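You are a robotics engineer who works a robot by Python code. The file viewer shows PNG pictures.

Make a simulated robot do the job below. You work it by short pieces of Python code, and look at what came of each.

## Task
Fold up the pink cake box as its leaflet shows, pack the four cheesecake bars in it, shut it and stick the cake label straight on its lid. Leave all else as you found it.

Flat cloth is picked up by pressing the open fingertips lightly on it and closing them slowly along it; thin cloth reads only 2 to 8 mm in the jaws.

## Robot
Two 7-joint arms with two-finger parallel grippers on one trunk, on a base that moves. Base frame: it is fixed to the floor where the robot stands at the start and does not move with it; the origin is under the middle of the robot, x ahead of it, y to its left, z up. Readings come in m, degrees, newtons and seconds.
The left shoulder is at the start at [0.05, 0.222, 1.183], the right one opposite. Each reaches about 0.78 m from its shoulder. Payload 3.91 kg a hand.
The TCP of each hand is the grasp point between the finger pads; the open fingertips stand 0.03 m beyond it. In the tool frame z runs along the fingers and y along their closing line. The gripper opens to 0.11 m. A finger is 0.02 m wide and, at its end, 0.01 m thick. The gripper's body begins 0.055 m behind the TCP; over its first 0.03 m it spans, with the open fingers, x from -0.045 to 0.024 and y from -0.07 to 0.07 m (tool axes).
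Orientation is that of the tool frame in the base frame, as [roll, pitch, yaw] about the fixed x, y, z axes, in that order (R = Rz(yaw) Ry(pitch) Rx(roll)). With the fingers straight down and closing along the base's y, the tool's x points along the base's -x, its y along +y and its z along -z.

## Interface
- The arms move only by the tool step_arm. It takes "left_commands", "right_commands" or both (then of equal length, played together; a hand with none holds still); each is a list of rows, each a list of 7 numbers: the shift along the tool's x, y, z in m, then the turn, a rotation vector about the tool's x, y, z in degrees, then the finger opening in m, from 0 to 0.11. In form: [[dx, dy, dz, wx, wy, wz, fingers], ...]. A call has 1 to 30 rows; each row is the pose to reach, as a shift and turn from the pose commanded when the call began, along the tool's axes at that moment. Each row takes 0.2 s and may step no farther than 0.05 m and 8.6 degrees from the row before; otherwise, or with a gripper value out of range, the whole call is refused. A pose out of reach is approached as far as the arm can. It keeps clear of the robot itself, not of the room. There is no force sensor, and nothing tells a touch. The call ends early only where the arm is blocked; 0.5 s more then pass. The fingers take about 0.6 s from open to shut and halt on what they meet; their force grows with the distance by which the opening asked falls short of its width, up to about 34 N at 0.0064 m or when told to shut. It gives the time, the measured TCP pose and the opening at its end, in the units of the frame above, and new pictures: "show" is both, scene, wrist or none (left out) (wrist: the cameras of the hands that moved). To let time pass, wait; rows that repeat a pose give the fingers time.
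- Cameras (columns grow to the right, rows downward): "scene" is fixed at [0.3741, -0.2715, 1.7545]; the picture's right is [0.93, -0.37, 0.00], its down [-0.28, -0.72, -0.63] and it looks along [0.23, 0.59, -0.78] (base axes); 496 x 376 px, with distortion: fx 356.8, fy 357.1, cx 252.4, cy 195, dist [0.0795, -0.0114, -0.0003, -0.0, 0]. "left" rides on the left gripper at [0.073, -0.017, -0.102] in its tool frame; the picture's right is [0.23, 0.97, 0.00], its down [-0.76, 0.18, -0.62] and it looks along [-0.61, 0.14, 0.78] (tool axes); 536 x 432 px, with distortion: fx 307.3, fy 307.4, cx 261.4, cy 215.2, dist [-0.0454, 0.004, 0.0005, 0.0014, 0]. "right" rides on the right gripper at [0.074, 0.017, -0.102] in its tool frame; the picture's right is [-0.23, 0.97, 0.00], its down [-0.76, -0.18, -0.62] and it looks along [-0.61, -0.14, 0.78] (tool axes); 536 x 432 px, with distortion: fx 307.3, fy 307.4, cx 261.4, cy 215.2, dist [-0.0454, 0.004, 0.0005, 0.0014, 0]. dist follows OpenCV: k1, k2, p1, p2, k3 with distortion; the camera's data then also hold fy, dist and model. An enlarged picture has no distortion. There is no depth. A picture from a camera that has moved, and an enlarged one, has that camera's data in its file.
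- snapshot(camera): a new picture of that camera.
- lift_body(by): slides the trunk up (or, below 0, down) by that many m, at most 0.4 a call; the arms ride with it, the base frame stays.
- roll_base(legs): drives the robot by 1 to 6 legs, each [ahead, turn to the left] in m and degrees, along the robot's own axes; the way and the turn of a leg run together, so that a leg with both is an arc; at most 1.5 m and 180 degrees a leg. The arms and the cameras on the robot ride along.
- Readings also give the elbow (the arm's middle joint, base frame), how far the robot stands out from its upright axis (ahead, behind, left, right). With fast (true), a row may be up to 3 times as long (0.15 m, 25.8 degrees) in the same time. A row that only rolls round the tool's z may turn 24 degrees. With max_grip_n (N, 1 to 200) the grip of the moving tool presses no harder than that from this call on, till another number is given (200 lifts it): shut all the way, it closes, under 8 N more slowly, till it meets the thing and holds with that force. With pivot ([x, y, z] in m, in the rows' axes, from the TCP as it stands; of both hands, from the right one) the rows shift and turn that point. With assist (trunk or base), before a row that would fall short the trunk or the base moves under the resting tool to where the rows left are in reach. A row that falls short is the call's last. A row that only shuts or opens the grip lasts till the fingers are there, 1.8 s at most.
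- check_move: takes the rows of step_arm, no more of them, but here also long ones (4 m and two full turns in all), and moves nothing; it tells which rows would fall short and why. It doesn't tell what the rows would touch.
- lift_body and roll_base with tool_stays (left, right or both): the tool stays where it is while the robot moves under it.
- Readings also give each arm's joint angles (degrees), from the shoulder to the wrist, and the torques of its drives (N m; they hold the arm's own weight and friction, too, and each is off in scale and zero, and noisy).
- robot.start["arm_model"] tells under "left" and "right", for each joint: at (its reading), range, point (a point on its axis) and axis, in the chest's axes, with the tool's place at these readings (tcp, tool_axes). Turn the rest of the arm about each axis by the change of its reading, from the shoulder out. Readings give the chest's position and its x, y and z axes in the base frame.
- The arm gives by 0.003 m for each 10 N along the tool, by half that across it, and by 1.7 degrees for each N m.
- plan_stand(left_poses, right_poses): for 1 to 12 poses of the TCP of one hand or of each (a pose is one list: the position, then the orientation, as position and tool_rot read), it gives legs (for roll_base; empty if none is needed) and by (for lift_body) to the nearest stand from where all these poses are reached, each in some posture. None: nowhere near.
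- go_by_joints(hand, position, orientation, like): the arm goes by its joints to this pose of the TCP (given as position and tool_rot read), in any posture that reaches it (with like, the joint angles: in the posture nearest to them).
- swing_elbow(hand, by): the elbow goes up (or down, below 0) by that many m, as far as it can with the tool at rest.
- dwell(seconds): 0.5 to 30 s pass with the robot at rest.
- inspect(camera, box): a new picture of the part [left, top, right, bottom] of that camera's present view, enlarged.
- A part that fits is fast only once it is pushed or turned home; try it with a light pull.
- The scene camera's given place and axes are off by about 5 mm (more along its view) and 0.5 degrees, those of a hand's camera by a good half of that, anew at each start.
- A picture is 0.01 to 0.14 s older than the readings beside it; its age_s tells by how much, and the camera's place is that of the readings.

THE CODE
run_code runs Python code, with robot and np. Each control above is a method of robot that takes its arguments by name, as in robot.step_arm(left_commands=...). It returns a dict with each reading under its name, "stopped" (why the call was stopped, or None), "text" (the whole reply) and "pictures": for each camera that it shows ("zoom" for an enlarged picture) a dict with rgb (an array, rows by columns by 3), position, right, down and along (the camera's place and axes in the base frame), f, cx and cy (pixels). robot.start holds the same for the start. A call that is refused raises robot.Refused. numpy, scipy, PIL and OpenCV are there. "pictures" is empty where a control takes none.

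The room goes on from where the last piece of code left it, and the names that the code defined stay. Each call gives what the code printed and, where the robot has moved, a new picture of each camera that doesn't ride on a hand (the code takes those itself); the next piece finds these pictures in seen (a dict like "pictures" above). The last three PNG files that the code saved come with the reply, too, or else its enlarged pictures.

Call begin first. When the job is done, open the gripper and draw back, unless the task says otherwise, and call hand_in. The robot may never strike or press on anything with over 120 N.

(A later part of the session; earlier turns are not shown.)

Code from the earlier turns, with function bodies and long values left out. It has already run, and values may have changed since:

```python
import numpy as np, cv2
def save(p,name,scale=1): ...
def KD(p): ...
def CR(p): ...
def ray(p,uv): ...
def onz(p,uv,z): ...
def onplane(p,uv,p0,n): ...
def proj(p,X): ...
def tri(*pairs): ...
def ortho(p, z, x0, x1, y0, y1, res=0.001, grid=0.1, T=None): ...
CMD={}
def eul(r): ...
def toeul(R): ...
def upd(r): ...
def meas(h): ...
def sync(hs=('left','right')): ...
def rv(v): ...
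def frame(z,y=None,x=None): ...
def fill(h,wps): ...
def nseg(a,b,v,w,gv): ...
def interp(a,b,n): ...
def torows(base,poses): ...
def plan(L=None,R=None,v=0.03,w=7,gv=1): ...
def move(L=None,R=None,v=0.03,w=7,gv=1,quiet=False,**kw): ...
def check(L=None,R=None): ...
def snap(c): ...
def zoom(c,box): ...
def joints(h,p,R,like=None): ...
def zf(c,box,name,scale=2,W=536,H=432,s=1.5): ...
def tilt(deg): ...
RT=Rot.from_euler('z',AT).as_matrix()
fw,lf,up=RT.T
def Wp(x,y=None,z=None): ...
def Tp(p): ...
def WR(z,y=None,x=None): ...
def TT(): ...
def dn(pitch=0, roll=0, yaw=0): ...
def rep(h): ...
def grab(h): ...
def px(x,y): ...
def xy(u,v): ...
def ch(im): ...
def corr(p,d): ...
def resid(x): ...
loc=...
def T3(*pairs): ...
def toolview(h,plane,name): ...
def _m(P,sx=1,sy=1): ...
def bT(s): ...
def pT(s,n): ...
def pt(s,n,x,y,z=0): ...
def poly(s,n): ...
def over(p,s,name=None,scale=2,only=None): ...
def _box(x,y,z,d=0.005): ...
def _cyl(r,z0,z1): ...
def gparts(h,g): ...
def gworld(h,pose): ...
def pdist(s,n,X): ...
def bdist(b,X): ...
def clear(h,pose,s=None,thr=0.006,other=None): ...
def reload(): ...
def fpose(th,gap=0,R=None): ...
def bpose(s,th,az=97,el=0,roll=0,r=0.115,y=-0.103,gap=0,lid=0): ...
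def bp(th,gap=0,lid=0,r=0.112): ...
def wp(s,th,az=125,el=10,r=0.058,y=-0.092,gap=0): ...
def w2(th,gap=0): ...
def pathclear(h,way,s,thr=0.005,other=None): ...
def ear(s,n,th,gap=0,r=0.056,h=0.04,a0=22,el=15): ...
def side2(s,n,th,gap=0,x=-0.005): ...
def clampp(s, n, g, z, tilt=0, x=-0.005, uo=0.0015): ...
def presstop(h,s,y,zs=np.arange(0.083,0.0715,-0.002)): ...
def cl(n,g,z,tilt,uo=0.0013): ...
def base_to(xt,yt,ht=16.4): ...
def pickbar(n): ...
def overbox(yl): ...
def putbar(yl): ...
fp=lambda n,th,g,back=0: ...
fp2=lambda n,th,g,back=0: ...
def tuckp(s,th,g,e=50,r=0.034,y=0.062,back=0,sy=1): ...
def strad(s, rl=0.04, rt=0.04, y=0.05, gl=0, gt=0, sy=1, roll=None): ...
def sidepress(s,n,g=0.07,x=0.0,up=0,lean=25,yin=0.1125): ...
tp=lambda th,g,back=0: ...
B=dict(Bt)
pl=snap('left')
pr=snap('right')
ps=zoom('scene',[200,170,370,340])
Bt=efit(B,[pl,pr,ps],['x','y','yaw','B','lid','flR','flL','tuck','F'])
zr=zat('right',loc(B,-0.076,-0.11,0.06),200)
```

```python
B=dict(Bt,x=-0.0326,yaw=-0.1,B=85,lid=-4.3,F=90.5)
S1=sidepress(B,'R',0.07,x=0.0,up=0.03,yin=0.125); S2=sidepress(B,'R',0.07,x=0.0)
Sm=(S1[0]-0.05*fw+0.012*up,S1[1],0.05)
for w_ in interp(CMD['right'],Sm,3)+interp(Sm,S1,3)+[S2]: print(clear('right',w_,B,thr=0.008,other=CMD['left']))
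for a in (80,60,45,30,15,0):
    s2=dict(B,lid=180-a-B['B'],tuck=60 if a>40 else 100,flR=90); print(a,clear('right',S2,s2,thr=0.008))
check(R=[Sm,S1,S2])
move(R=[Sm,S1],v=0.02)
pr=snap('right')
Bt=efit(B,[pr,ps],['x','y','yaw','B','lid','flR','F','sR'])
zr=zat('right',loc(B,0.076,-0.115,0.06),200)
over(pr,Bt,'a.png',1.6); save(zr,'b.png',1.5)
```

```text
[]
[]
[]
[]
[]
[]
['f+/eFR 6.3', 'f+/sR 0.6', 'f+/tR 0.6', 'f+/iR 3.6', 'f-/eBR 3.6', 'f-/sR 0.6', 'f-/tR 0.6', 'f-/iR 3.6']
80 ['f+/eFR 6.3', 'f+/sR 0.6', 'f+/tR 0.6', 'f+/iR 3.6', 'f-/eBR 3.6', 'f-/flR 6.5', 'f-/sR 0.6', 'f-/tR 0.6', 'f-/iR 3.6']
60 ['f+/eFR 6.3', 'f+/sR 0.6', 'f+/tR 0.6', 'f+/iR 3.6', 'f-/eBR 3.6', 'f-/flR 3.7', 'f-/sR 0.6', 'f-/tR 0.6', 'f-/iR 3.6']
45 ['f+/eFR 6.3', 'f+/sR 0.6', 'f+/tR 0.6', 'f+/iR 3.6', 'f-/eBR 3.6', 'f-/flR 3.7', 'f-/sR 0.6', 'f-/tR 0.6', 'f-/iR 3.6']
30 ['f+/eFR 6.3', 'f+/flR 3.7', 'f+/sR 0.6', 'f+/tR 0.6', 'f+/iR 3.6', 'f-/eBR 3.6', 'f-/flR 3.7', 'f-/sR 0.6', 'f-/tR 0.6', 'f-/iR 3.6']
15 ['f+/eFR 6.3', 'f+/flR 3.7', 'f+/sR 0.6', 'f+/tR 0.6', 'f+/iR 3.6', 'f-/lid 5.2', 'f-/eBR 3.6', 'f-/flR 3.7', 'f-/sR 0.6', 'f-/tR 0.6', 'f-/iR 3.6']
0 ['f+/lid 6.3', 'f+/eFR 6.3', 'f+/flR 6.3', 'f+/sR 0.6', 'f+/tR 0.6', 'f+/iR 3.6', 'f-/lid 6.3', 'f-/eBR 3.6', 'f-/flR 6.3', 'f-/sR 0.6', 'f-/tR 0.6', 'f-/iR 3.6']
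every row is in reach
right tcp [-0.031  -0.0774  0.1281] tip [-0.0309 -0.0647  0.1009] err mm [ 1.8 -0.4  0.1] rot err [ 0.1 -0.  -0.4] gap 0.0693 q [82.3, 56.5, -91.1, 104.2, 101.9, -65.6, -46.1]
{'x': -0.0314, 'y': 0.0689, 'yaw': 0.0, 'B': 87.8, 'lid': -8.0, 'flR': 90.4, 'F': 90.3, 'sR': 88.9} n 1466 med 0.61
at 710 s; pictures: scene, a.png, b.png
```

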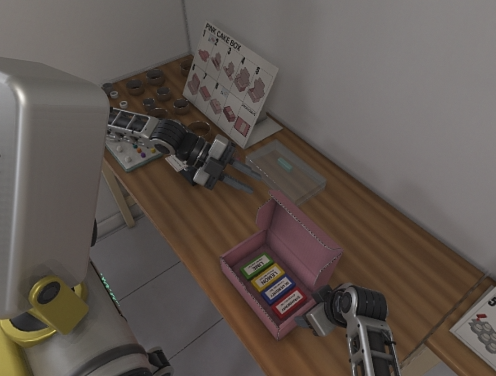

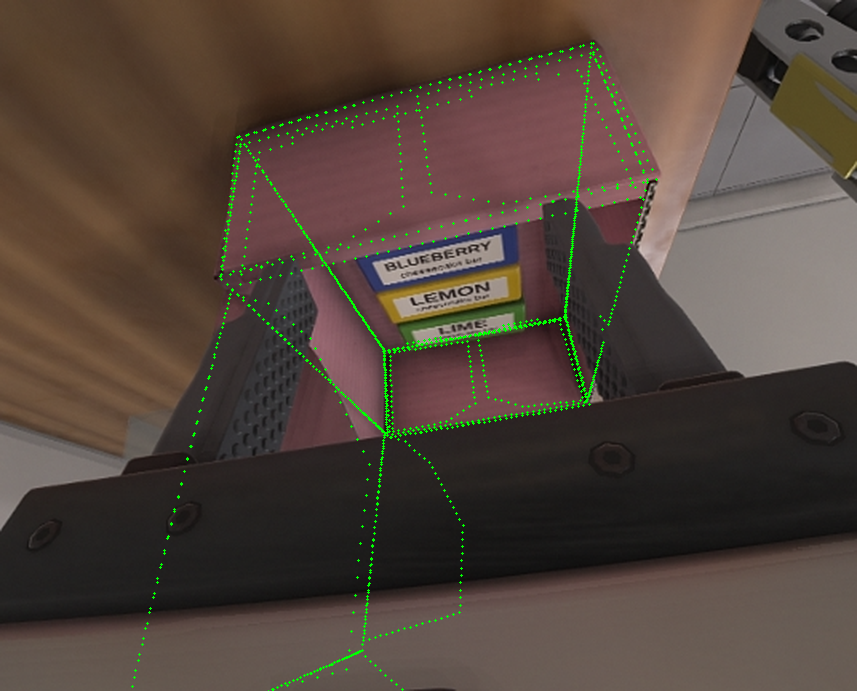

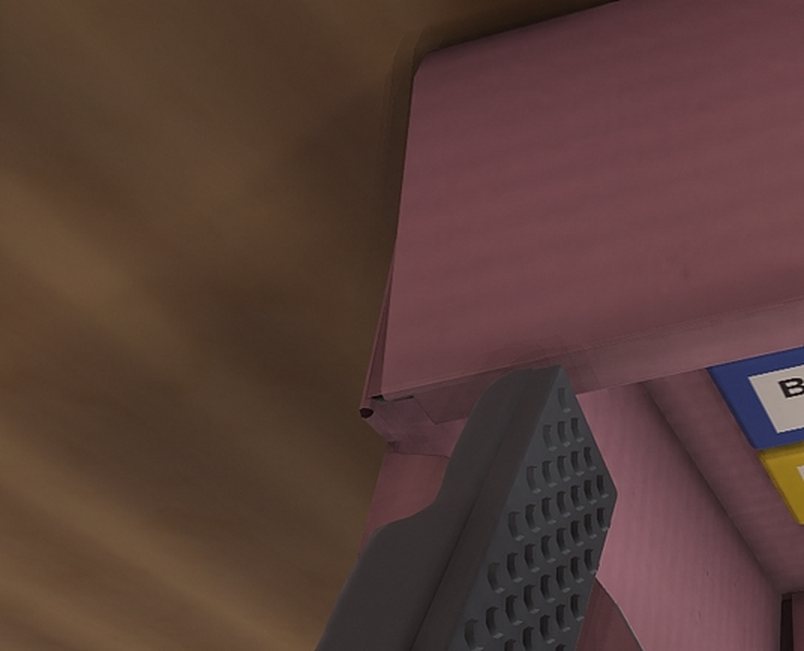

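```python
B=dict(B,x=-0.0316,y=0.0692,yaw=0.0,B=87.5,lid=-7.3)
move(R=[sidepress(B,'R',0.07,up=0.004,yin=0.1145)],v=0.01)
for u_ in (0.001,-0.001,-0.003,-0.005):
    move(R=[sidepress(B,'R',0.07,up=u_,yin=0.1145)],v=0.01)
pr=snap('right'); ps=zoom('scene',[200,170,370,340])
Bt=efit(B,[pr,ps],['x','y','yaw','B','lid','flR','F','sR'])
over(pr,Bt,'a.png',1.6); over(ps,Bt,'b.png',1.6)
```

```text
right tcp [-0.0306 -0.0672  0.1079] tip [-0.0305 -0.0546  0.0807] err mm [1.  0.3 1. ] rot err [-0.1 -0.1 -0.5] gap 0.0693 q [80.1, 54.8, -91.9, 103.5, 99.6, -63.0, -45.3]
right tcp [-0.0302 -0.0685  0.1058] tip [-0.0299 -0.0558  0.0786] err mm [ 1.4 -1.   1.9] rot err [-0.1 -0.2 -0.6] gap 0.0693 q [79.7, 54.7, -92.0, 103.1, 99.5, -62.7, -45.6]
right tcp [-0.0304 -0.0693  0.1016] tip [-0.0302 -0.0567  0.0744] err mm [ 1.2 -1.8 -0.3] rot err [-0.1 -0.2 -0.6] gap 0.0693 q [79.4, 54.6, -92.1, 103.0, 99.3, -62.4, -45.7]
right tcp [-0.0312 -0.068   0.1003] tip [-0.031  -0.0553  0.0731] err mm [ 0.4 -0.5  0.4] rot err [-0.1 -0.1 -0.5] gap 0.0693 q [79.2, 54.5, -92.1, 102.9, 99.2, -62.2, -45.8]
right tcp [-0.0312 -0.0683  0.0998] tip [-0.0311 -0.0555  0.0727] err mm [ 0.4 -0.8  1.9] rot err [ 0.2 -0.  -0.5] gap 0.0693 q [79.0, 54.6, -92.0, 102.8, 99.3, -62.2, -46.0]
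{'x': -0.0325, 'y': 0.0684, 'yaw': 0.0, 'B': 87.1, 'lid': -7.5, 'flR': 90.7, 'F': 91.4, 'sR': 89.2} n 1289 med 0.59
at 713 s; pictures: scene, a.png, b.png
```

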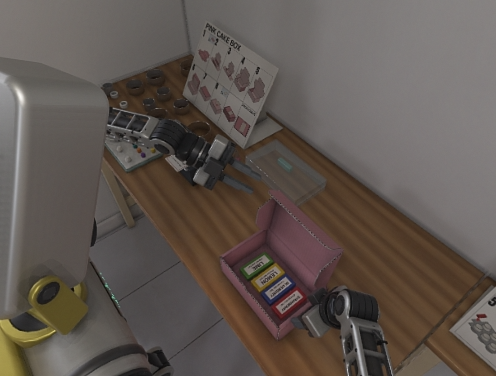

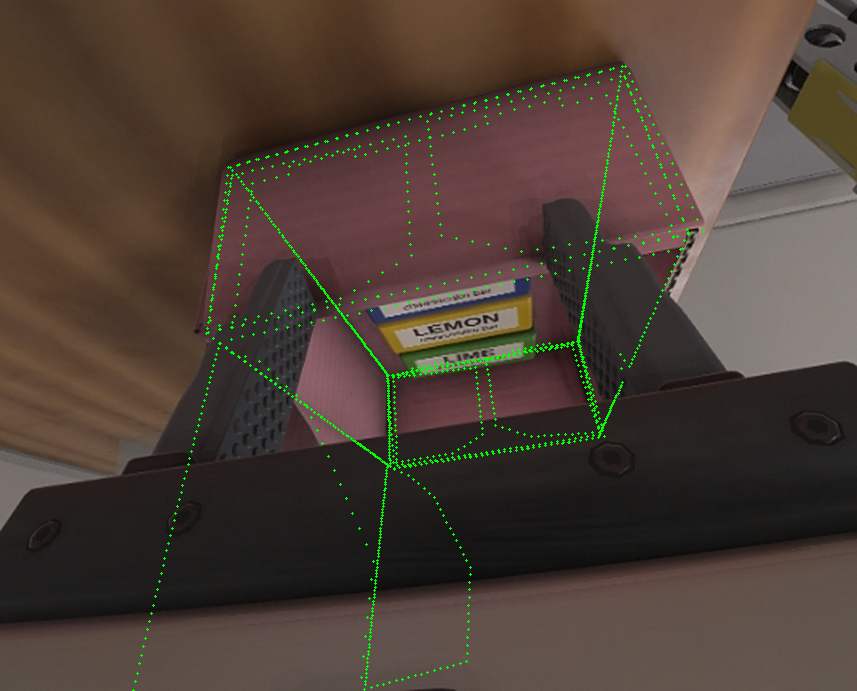

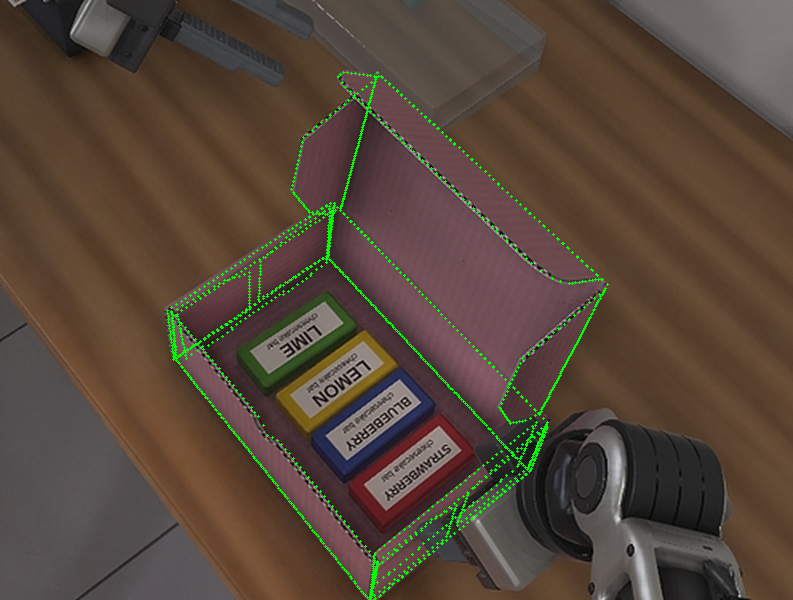

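```python
move(R=[sidepress(B,'R',0.07,up=-0.007,yin=0.1145)],v=0.01)
B=dict(B,x=-0.0322,y=0.0695,B=87.3,lid=-7.3,tuck=60,F=90.5)
def St(a,th,s=None): 
    s=s or B; return dict(s,lid=180-a-s['B'],tuck=th)
P0=strad(St(100,60),y=0.135,gl=0.006,gt=0.008); P1=strad(St(100,60),y=0.05,gl=0.006,gt=0.008)
print(P0[2],Tp(P0[0]),RT.T@P0[1])
mm=(CMD['left'][0]+0.03*lf,CMD['left'][1],0.04)
way=interp(CMD['left'],mm,1)+interp(mm,P0,4)+[P1]
Q=simq('left',way)
for w_,(q,e) in zip(way,Q): print(q,e,clear('left',w_,B,thr=0.01),armclear('left',q,B))
seq=[(90,60),(75,60),(60,60),(45,60),(36,60),(35,80),(34,100),(26,103),(20,100)]
wy=[strad(St(*k),y=0.05) for k in seq]
for k,w_,(q,e) in zip(seq,wy,simq('left',wy,Q[-1][0])): print(k,round(w_[2],4),q,e,clear('left',w_,St(*k),thr=0.008,other=CMD['right']),armclear('left',q,St(*k)))
check(L=[mm,P0,P1]+wy)
```

```text
right tcp [-0.0309 -0.0687  0.1003] tip [-0.0308 -0.0558  0.0732] err mm [ 0.7 -1.2  4.4] rot err [ 0.3 -0.  -0.5] gap 0.0693 q [78.9, 54.5, -92.0, 102.6, 99.5, -62.1, -46.1]
0.07755137673178637 [0.0707 0.2345 0.2209] [[ 0.9471 -0.3209 -0.    ]
 [-0.     -0.     -1.    ]
 [ 0.3209  0.9471  0.    ]]
[ 85.  68. -80. 123.  88. -33. -55.] 0.0 [] (array([-0.291,  0.592,  0.35 ]), [])
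[  66.   66.  -66.  115.  111.  -27. -100.] 0.0 [] (array([-0.292,  0.588,  0.31 ]), [])
[  38.   48.  -31.  102.  116.  -46. -134.] 0.0 [] (array([-0.28 ,  0.538,  0.206]), [])
[  34.   25.  -10.   85.  108.  -75. -158.] 0.0 [] (array([-0.252,  0.446,  0.144]), [])
[  36.   -3.   22.   69.   81. -110. -168.] 0.0923 [] (array([-0.23 ,  0.315,  0.128]), [])
[  35.   -9.   16.   74.   75. -102. -168.] 0.0801 ['f+/tuck 8.2', 'f-/lid 6.2', 'f-/flL 6.3'] (array([-0.235,  0.282,  0.128]), [])
(90, 60) 0.0705 [  25.  -13.   16.   86.   75. -106. -168.] 0.1333 ['f+/tuck 0.2', 'f-/lid 0.3', 'f-/flL 0.7'] (array([-0.279,  0.262,  0.102]), [])
(75, 60) 0.0705 [  11.  -16.   14.   98.   78. -110. -168.] 0.2127 ['f+/tuck 0.3', 'f-/lid 0.3', 'f-/flL 0.7'] (array([-0.346,  0.246,  0.08 ]), [])
(60, 60) 0.0705 [  -1.  -15.   11.  109.   82. -110. -168.] 0.2832 ['f+/tuck 0.3', 'f-/lid 0.3', 'f-/flL 0.7'] (array([-0.405,  0.249,  0.069]), [])
(45, 60) 0.0705 [ -11.  -13.    9.  117.   84. -110. -168.] 0.3523 ['f+/tuck 0.2', 'f-/lid 0.3', 'f-/flL 0.7'] (array([-0.456,  0.259,  0.069]), [])
(36, 60) 0.0705 [ -15.  -12.    8.  120.   84. -110. -168.] 0.3932 ['f+/tuck 0.3', 'f-/lid 0.3', 'f-/flL 0.7'] (array([-0.476,  0.263,  0.071]), [])
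(35, 80) 0.0629 [ -16.  -10.    7.  123.   83. -110. -168.] 0.4318 ['f+/tuck 0.2', 'f-/lid 0.3', 'f-/flL 0.7'] (array([-0.481,  0.273,  0.07 ]), [])
(34, 100) 0.0533 [  79.   47. -118.   98.   27.   46. -158.] 0.0 ['f+/tuck 0.2', 'f-/lid 0.2', 'f-/flL 0.7'] (array([-0.211,  0.529,  0.308]), [])
(26, 103) 0.0518 [  51.   50.  -84.   97.   -6.   43. -146.] 0.0 ['f+/tuck 0.3', 'f-/lid 0.3', 'f-/flL 0.7'] (array([-0.259,  0.539,  0.23 ]), [])
(20, 100) 0.0533 [  36.   47.  -65.   97.  -24.   46. -139.] 0.0 ['f+/F 6.0', 'f+/tuck 0.2', 'f+/eFL 6.9', 'f+/sL 3.4', 'f+/tL 5.2', 'f+/iL 5.3', 'f-/lid 0.3', 'f-/flL 0.7'] (array([-0.287,  0.529,  0.188]), [])
left hand would fall short: row 2, 3, 4, 5, 6, 7, 8, 9, 10, 11, 12 (row 2: joint 7 at its end (1 is at the shoulder); short by 0.01 m and 6.0 degrees; another posture of the arm reaches the last pose; with assist the robot looks for a place from which the rows are in reach)
at 714 s; pictures: scene
```

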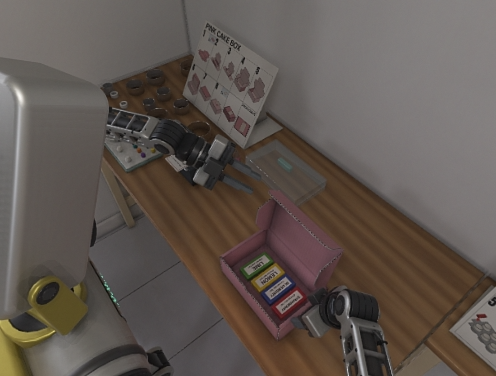

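```python
P00=strad(St(100,60),y=0.17,gl=0.006,gt=0.008)
sol=iks('left',P00[0],P00[1])
for o in sol[:3]:
    print('---',np.round(o[0]))
    for k,(q,e) in zip(['P0','P1']+seq,simq('left',[P0,P1]+wy,o[0])): print(k,q,e,armclear('left',q,B))
```

```text
[ 77.  44. -95.  60.   4.  75. -36.] margin 40 elbow [-0.2   0.52  0.31]
   [ 51.  35. -38.  60. -40.  82. -14.] margin 33 elbow [-0.22  0.49  0.21]
   [  94.   39. -130.   60. -149.  -79.  130.] margin 15 elbow [-0.18  0.5   0.36]
   [ 51.  35. -38.  60. 140. -82. 165.] margin 7 elbow [-0.22  0.49  0.21]
--- [ 77.  44. -95.  60.   4.  75. -36.]
P0 [ 73.  42. -88.  63.  -2.  69. -33.] 0.0 (array([-0.196,  0.508,  0.29 ]), [])
P1 [ 71.  35. -84.  67.  -6.  58. -31.] 0.0 (array([-0.179,  0.478,  0.277]), [])
(90, 60) [ 66.  39. -79.  78. -11.  53. -40.] 0.0 (array([-0.196,  0.496,  0.263]), [])
(75, 60) [ 60.  44. -73.  88. -16.  48. -53.] 0.0 (array([-0.221,  0.516,  0.25 ]), [])
(60, 60) [ 52.  47. -68.  96. -21.  45. -67.] 0.0 (array([-0.245,  0.528,  0.231]), [])
(45, 60) [ 43.  48. -63. 100. -26.  44. -82.] 0.0 (array([-0.269,  0.533,  0.209]), [])
(36, 60) [ 36.  48. -59. 101. -30.  45. -91.] 0.0 (array([-0.288,  0.533,  0.193]), [])
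(35, 80) [  32.   45.  -54.  100.  -35.   47. -100.] 0.0 (array([-0.293,  0.522,  0.176]), [])
(34, 100) [  28.   42.  -48.   98.  -40.   50. -108.] 0.0 (array([-0.3  ,  0.511,  0.16 ]), [])
(26, 103) [  22.   39.  -42.   97.  -46.   54. -116.] 0.0 (array([-0.317,  0.5  ,  0.141]), [])
(20, 100) [  18.   36.  -37.   97.  -51.   57. -120.] 0.0 (array([-0.329,  0.488,  0.127]), [])
--- [ 51.  35. -38.  60. -40.  82. -14.]
P0 [ 52.  34. -42.  63. -39.  76. -14.] 0.0 (array([-0.211,  0.479,  0.213]), [])
P1 [ 53.  27. -48.  67. -41.  65. -13.] 0.0 (array([-0.195,  0.445,  0.205]), [])
(90, 60) [ 48.  32. -47.  78. -42.  61. -21.] 0.0 (array([-0.218,  0.469,  0.194]), [])
(75, 60) [ 42.  36. -44.  88. -44.  57. -34.] 0.0 (array([-0.243,  0.487,  0.183]), [])
(60, 60) [ 34.  38. -42.  96. -46.  54. -49.] 0.0 (array([-0.272,  0.496,  0.165]), [])
(45, 60) [ 27.  39. -39. 100. -49.  54. -66.] 0.0 (array([-0.298,  0.501,  0.152]), [])
(36, 60) [ 22.  38. -38. 101. -50.  54. -77.] 0.0 (array([-0.315,  0.497,  0.14 ]), [])
(35, 80) [ 21.  37. -36. 100. -52.  56. -89.] 0.0 (array([-0.318,  0.493,  0.135]), [])
(34, 100) [ 20.  35. -34.  98. -54.  58. -99.] 0.0 (array([-0.319,  0.485,  0.129]), [])
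(26, 103) [  16.   32.  -31.   97.  -57.   60. -110.] 0.0 (array([-0.333,  0.472,  0.115]), [])
(20, 100) [  14.   31.  -29.   97.  -59.   62. -116.] 0.0 (array([-0.34 ,  0.468,  0.11 ]), [])
--- [  94.   39. -130.   60. -149.  -79.  130.]
P0 [  94.   36. -130.   63. -147.  -74.  129.] 0.0 (array([-0.17 ,  0.486,  0.363]), [])
P1 [  95.   29. -129.   67. -142.  -64.  125.] 0.0 (array([-0.153,  0.454,  0.369]), [])
(90, 60) [  96.   34. -129.   78. -143.  -59.  110.] 0.0 (array([-0.165,  0.477,  0.372]), [])
(75, 60) [  96.   39. -128.   88. -144.  -53.   91.] 0.0 (array([-0.179,  0.499,  0.371]), [])
(60, 60) [  94.   43. -127.   96. -144.  -49.   71.] 0.0 (array([-0.192,  0.515,  0.362]), [])
(45, 60) [  90.   45. -127.  100. -145.  -47.   51.] 0.0 (array([-0.199,  0.523,  0.346]), [])
(36, 60) [  87.   46. -127.  101. -145.  -47.   38.] 0.0 (array([-0.203,  0.527,  0.335]), [])
(35, 80) [  86.   45. -127.  100. -145.  -47.   27.] 0.0 (array([-0.2  ,  0.523,  0.331]), [])
(34, 100) [  85.   44. -127.   98. -145.  -48.   16.] 0.0 (array([-0.197,  0.519,  0.327]), [])
(26, 103) [  82.   44. -127.   97. -144.  -49.    4.] 0.0 (array([-0.199,  0.519,  0.315]), [])
(20, 100) [  80.   43. -127.   97. -144.  -49.   -3.] 0.0 (array([-0.198,  0.515,  0.307]), [])
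at 714 s; pictures: none, as the robot has not moved
```

```python
move(L=[(CMD['left'][0]+0.07*lf+0.01*up,None,0.05)],v=0.025)
P00=strad(St(100,60),y=0.22,gl=0.006,gt=0.008); P00=(P00[0]-0.04*fw+0.03*up,P00[1],P00[2])
q1,e=ik('left',P00[0],P00[1],[77,44,-95,60,4,75,-36]); print(q1,e)
jsim('left',q1,B,thr=0.06)
```

```text
left tcp [-0.0083  0.276   0.3023] tip [0.0079 0.2549 0.2884] err mm [-0.4  0.1  0.5] rot err [ 0.3 -0.1  0. ] gap 0.0502 q [88.3, 73.9, -81.4, 121.1, 101.6, -34.2, -68.4]
[ 79.9316  56.6189 -95.3823  71.2199   2.9851  75.75   -34.0132] 2.0780356639702696e-06
  tip range [0.0088 0.253  0.2509] [0.1357 0.3111 0.3775]
at 716 s; pictures: scene
```

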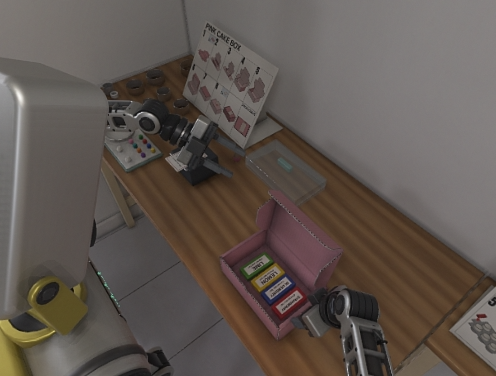

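```python
joints('left',P00[0],P00[1],like=q1); rep('right')
move(L=[P0],v=0.025); rep('right')
pl=snap('left'); ps=zoom('scene',[190,150,390,340])
Bt=efit(St(100,60),[pl,ps],['x','y','yaw','B','lid','flR','flL','tuck'])
over(pl,Bt,'b.png',1.6); over(ps,Bt,'c.png',1.6)
```

```text
left tcp [0.0303 0.3189 0.2501] tip [0.0303 0.2889 0.2501] err mm [0. 0. 0.] rot err [0. 0. 0.] gap 0.0502 q [80.8, 56.8, -96.2, 71.7, 3.5, 75.4, -34.2]
right tcp [-0.0308 -0.0685  0.1002] tip [-0.0308 -0.0557  0.0731] err mm [ 0.8 -1.   4.3] rot err [ 0.2  0.1 -0.2] gap 0.0693 q [80.6, 54.4, -93.6, 102.7, 100.4, -61.9, -46.5]
left tcp [0.0703 0.2346 0.2215] tip [0.0703 0.2046 0.2214] err mm [-0.4  0.1  0.6] rot err [ 0.2  0.  -0. ] gap 0.0769 q [77.1, 42.4, -94.2, 64.0, 3.1, 68.7, -35.7]
right tcp [-0.0308 -0.0685  0.1002] tip [-0.0308 -0.0557  0.0731] err mm [ 0.8 -1.   4.3] rot err [ 0.2  0.1 -0.2] gap 0.0693 q [80.6, 54.4, -93.6, 102.7, 100.3, -61.9, -46.5]
{'x': -0.0326, 'y': 0.0691, 'yaw': 0.1, 'B': 86.3, 'lid': -6.1, 'flR': 90.0, 'flL': 92.9, 'tuck': 58.5} n 1392 med 0.61
at 720 s; pictures: scene, b.png, c.png
```

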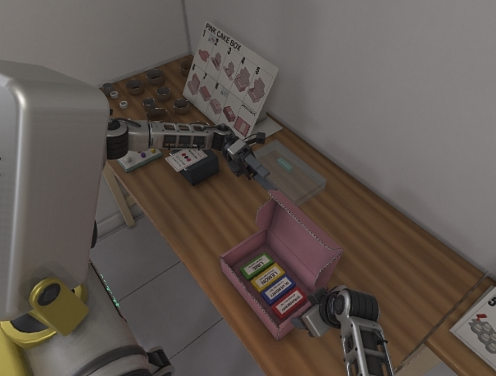

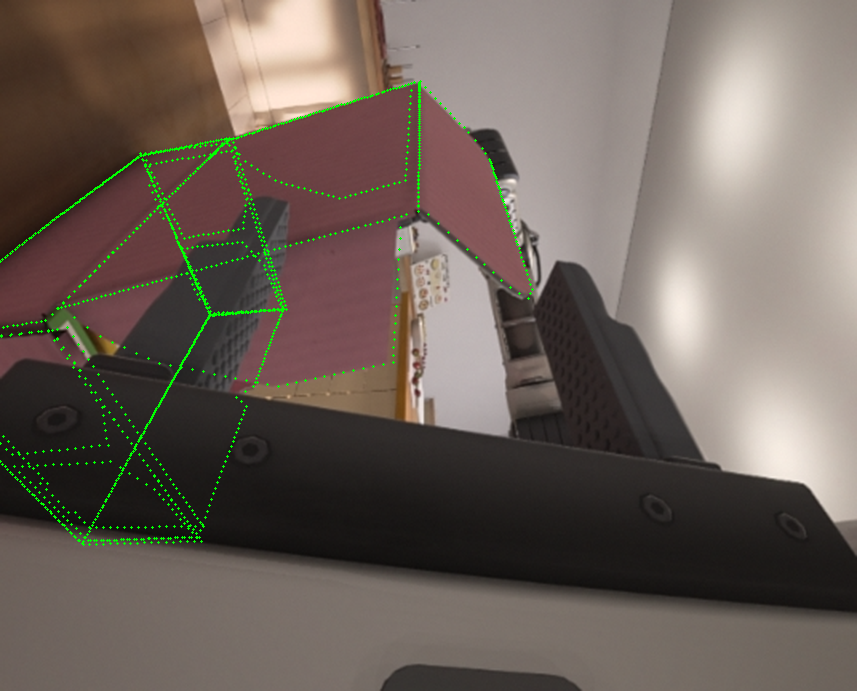

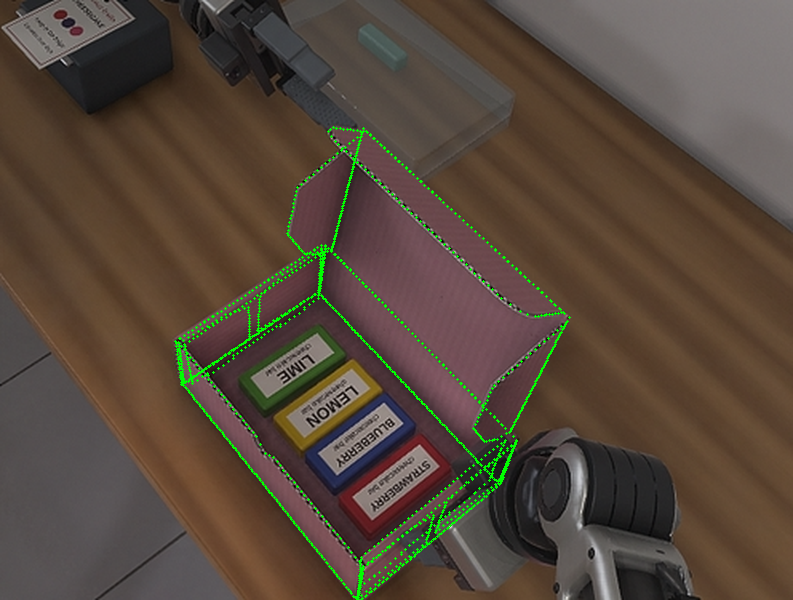

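```python
B=dict(B,x=-0.0324,y=0.0693,B=87.2,lid=-7.1,tuck=59)
sd=lambda a,th,gl=0,gt=0,rl=0.04,rt=0.04: strad(St(a,th),y=0.055,gl=gl,gt=gt,rl=rl,rt=rt)
move(L=[sd(100,59,0.006,0.008)],v=0.015,max_grip_n=200)
move(L=[sd(a,59,0,0.005) for a in (100,95,90,85,80,75)],v=0.012,w=5); rep('right')
pl=snap('left'); pr=snap('right'); ps=zoom('scene',[190,170,390,340])
Bt=efit(St(75,59),[pl,pr,ps],['x','y','yaw','B','lid','flR','flL','tuck'])
over(pl,Bt,'a.png',1.6); over(pr,Bt,'b.png',1.6); over(ps,Bt,'c.png',1.6)
```

```text
left tcp [0.0716 0.1554 0.2224] tip [0.0715 0.1254 0.2224] err mm [0.7 1.1 1.4] rot err [ 0.   0.  -0.1] gap 0.0769 q [77.6, 35.1, -94.7, 67.4, 4.4, 58.3, -35.6]
left tcp [0.0048 0.1547 0.2156] tip [0.0046 0.1247 0.2156] err mm [0.5 0.4 0.7] rot err [-0.1 -0.3 -0.4] gap 0.0733 q [70.8, 45.8, -88.7, 88.3, -1.4, 47.8, -58.7]
right tcp [-0.0307 -0.0683  0.1001] tip [-0.0307 -0.0555  0.073 ] err mm [ 0.9 -0.8  4.2] rot err [ 0.3  0.1 -0.2] gap 0.0693 q [80.4, 54.3, -93.6, 102.5, 100.2, -61.7, -46.6]
{'x': -0.0322, 'y': 0.0684, 'yaw': -0.0, 'B': 90.9, 'lid': 10.8, 'flR': 93.5, 'flL': 92.2, 'tuck': 56.4} n 1409 med 0.58
at 725 s; pictures: scene, a.png, b.png, c.png
```

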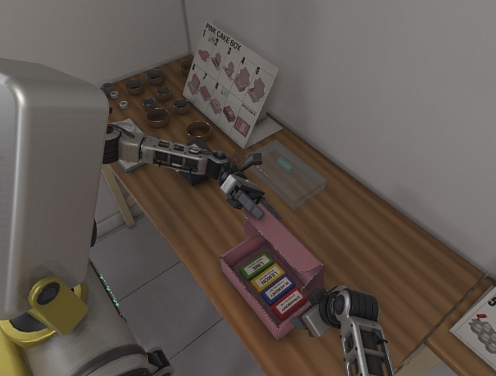

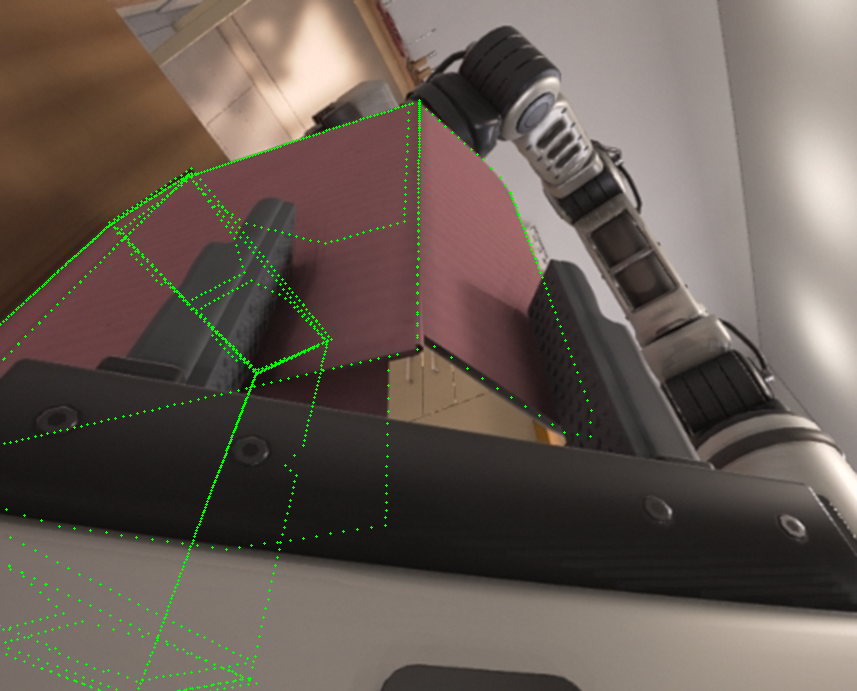

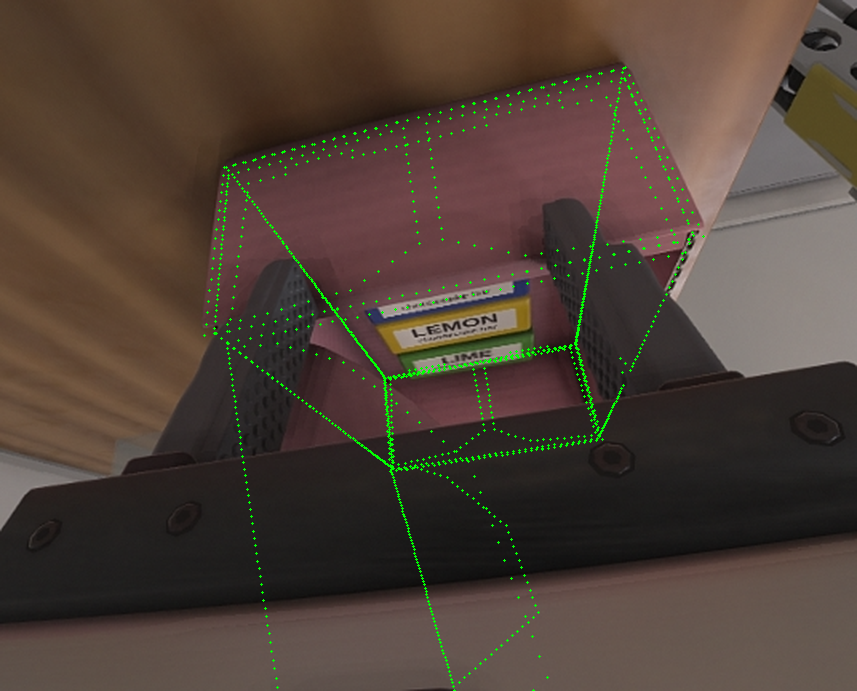

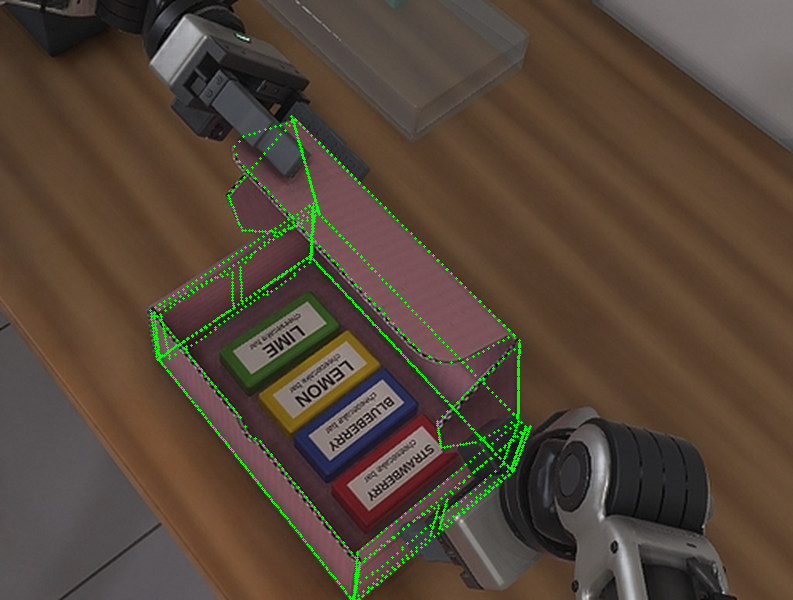

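```python
B=dict(B,B=90.5,y=0.069,tuck=58)
for a in (73,68,63,58):
    move(L=[sd(a,58,0,0.005)],v=0.012,w=5)
rep('right')
pl=snap('left'); pr=snap('right'); ps=zoom('scene',[200,200,360,330])
Bt=efit(St(58,58),[pl,pr,ps],['x','y','yaw','B','lid','flR','flL','tuck'])
save(pr,'a.png',1.6); save(ps,'b.png',1.8); over(ps,Bt,'c.png',1.6)
```

```text
left tcp [-0.0041  0.155   0.2149] tip [-0.004   0.125   0.2149] err mm [0.5 1.  1.2] rot err [-0.1 -0.   0.2] gap 0.0733 q [69.8, 47.1, -88.2, 90.8, -1.7, 46.4, -60.3]
left tcp [-0.0166  0.1545  0.2104] tip [-0.0166  0.1245  0.2103] err mm [-0.1  0.5  1.4] rot err [ 0.1 -0.1 -0.2] gap 0.0733 q [67.9, 48.4, -86.9, 93.7, -3.2, 45.1, -65.2]
left tcp [-0.0283  0.1536  0.206 ] tip [-0.0282  0.1236  0.206 ] err mm [-0.4 -0.4  2.7] rot err [-0.1 -0.   0.1] gap 0.0732 q [67.0, 49.8, -87.2, 96.4, -2.6, 43.7, -71.7]
left tcp [-0.0387  0.1543  0.1981] tip [-0.0387  0.1243  0.1982] err mm [0.  0.3 1.4] rot err [-0.2  0.1  0. ] gap 0.0732 q [64.3, 50.9, -85.8, 98.4, -3.8, 42.7, -77.0]
right tcp [-0.0299 -0.0684  0.1002] tip [-0.0299 -0.0557  0.0731] err mm [ 1.7 -0.9  4.3] rot err [ 0.2 -0.1 -0.1] gap 0.0693 q [80.5, 54.3, -93.6, 102.5, 100.4, -61.9, -46.7]
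{'x': -0.0339, 'y': 0.0685, 'yaw': 0.5, 'B': 90.3, 'lid': 29.8, 'flR': 85.5, 'flL': 60.8, 'tuck': 56.4} n 1170 med 0.27
at 728 s; pictures: scene, a.png, b.png, c.png
```

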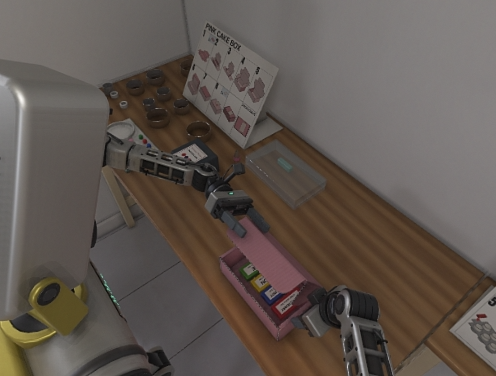

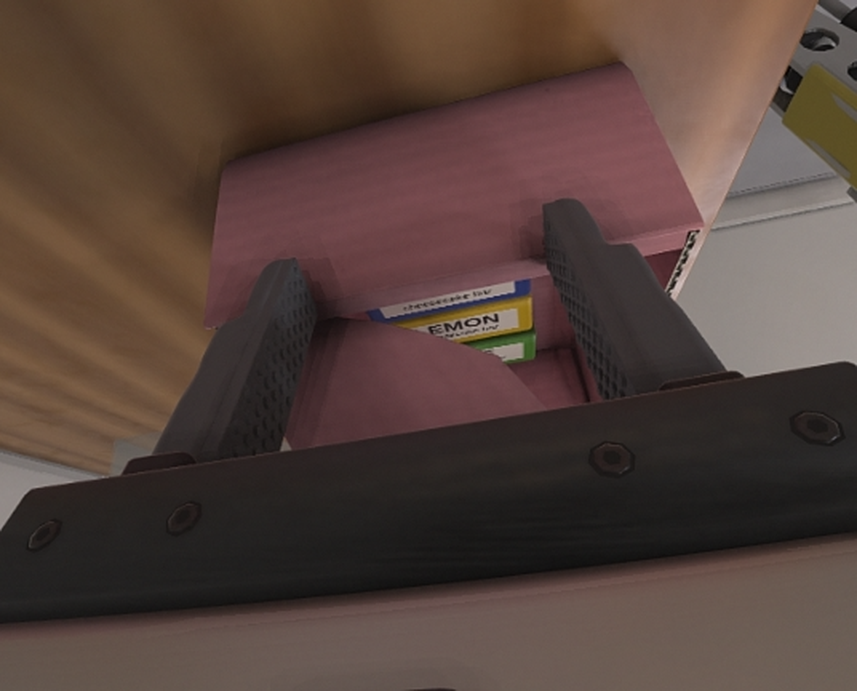

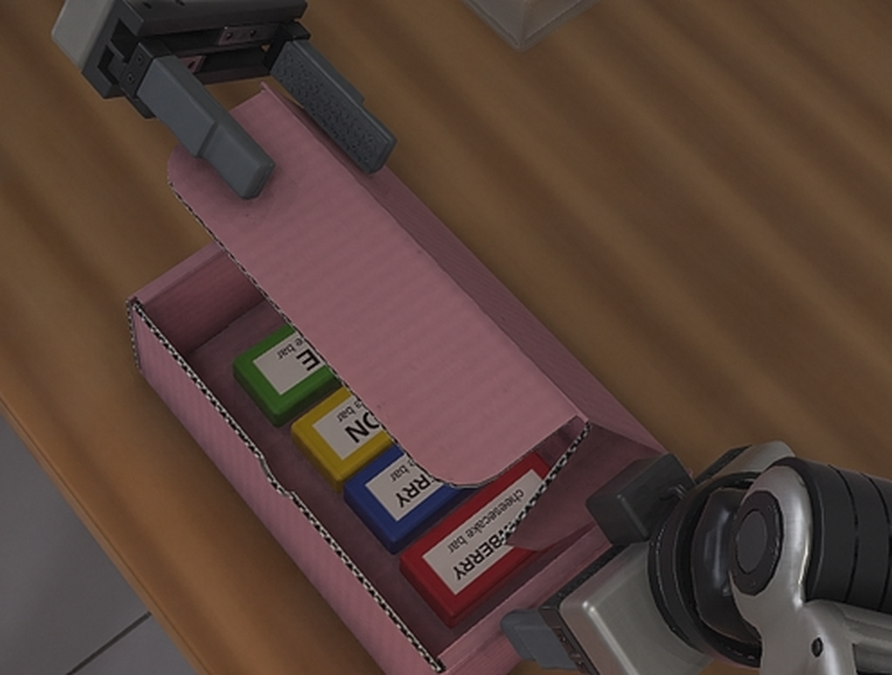

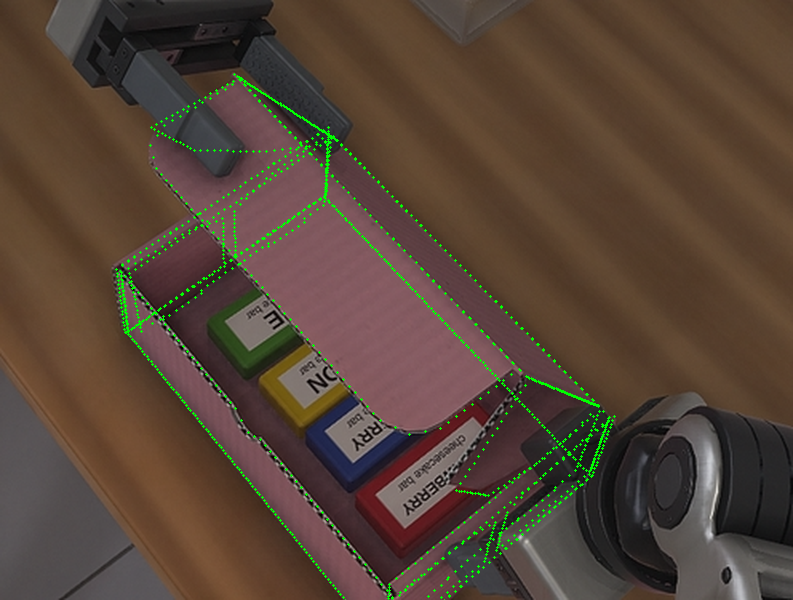

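```python
over(pl,dict(Bt,flL=92),'a.png',1.6); save(pl,'b.png',1.6)
zr=zoom('right',[230,170,420,280]); save(zr,'c.png',1.6)
```

```text
at 728 s; pictures: a.png, b.png, c.png
```

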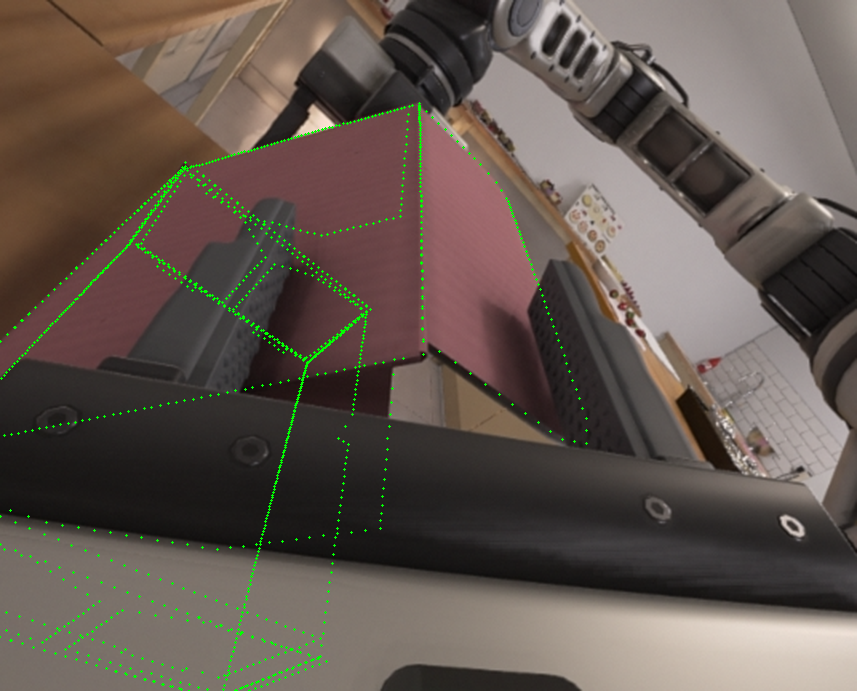

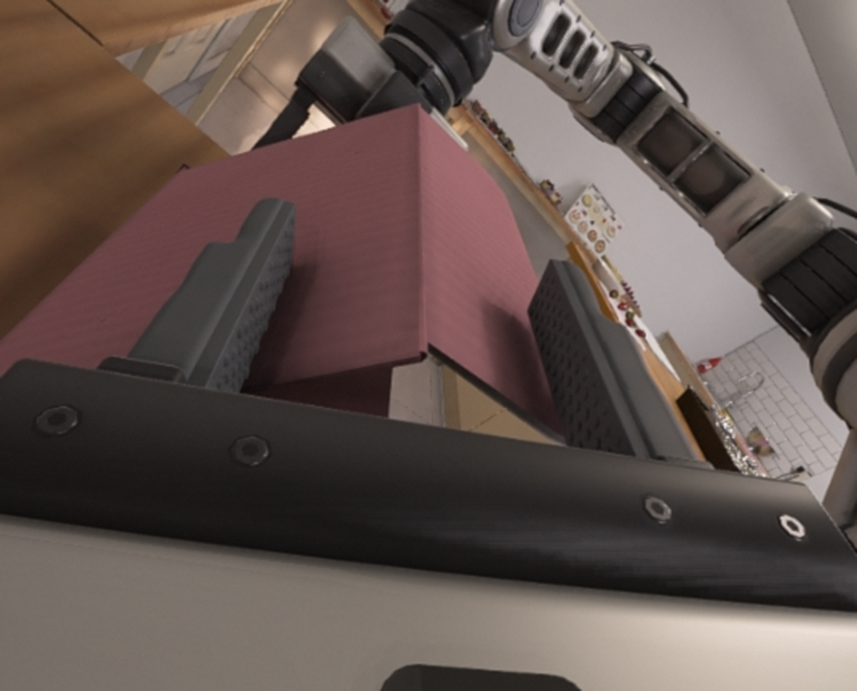

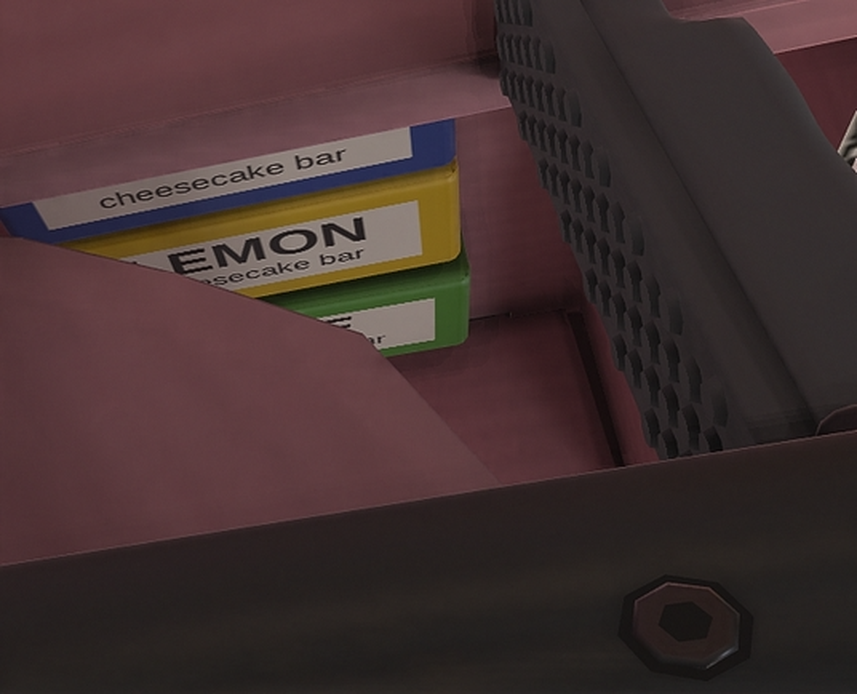

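```python
B=dict(B,x=-0.0325,y=0.069,flL=92,flR=90,B=90.3)
for a in (53,48,43):
    move(L=[sd(a,58,0,0.003)],v=0.012,w=5)
rep('right')
pl=snap('left'); pr=snap('right'); ps=zoom('scene',[200,200,360,340])
Bt=efit(St(45,57),[pl,pr,ps],['x','y','yaw','B','lid','flR','tuck'])
save(pr,'a.png',1.6); over(pl,Bt,'b.png',1.6); over(ps,Bt,'c.png',1.8)
```

```text
left tcp [-0.0492  0.1545  0.1904] tip [-0.0492  0.1245  0.1905] err mm [-0.3  0.5  2.2] rot err [-0.1 -0.1 -0.1] gap 0.0729 q [61.4, 51.6, -84.0, 100.1, -5.6, 42.1, -83.7]
left tcp [-0.0585  0.1539  0.1809] tip [-0.0585  0.1239  0.181 ] err mm [-0.2 -0.1  1.1] rot err [-0.2  0.1  0.1] gap 0.0729 q [58.3, 52.2, -82.4, 101.3, -6.7, 41.6, -89.4]
left tcp [-0.0671  0.1549  0.1715] tip [-0.0672  0.1249  0.1715] err mm [-0.   0.9  1. ] rot err [-0.1 -0.2 -0.3] gap 0.0734 q [55.7, 52.6, -81.2, 102.1, -8.3, 41.6, -95.0]
right tcp [-0.0298 -0.0685  0.1002] tip [-0.0298 -0.0557  0.0731] err mm [ 1.8 -1.   4.3] rot err [ 0.2 -0.1 -0.1] gap 0.0693 q [80.5, 54.3, -93.6, 102.5, 100.4, -61.9, -46.7]
{'x': -0.0339, 'y': 0.0683, 'yaw': 0.5, 'B': 90.3, 'lid': 44.8, 'flR': 89.6, 'tuck': 60.6} n 1151 med 0.36
at 730 s; pictures: scene, a.png, b.png, c.png
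```

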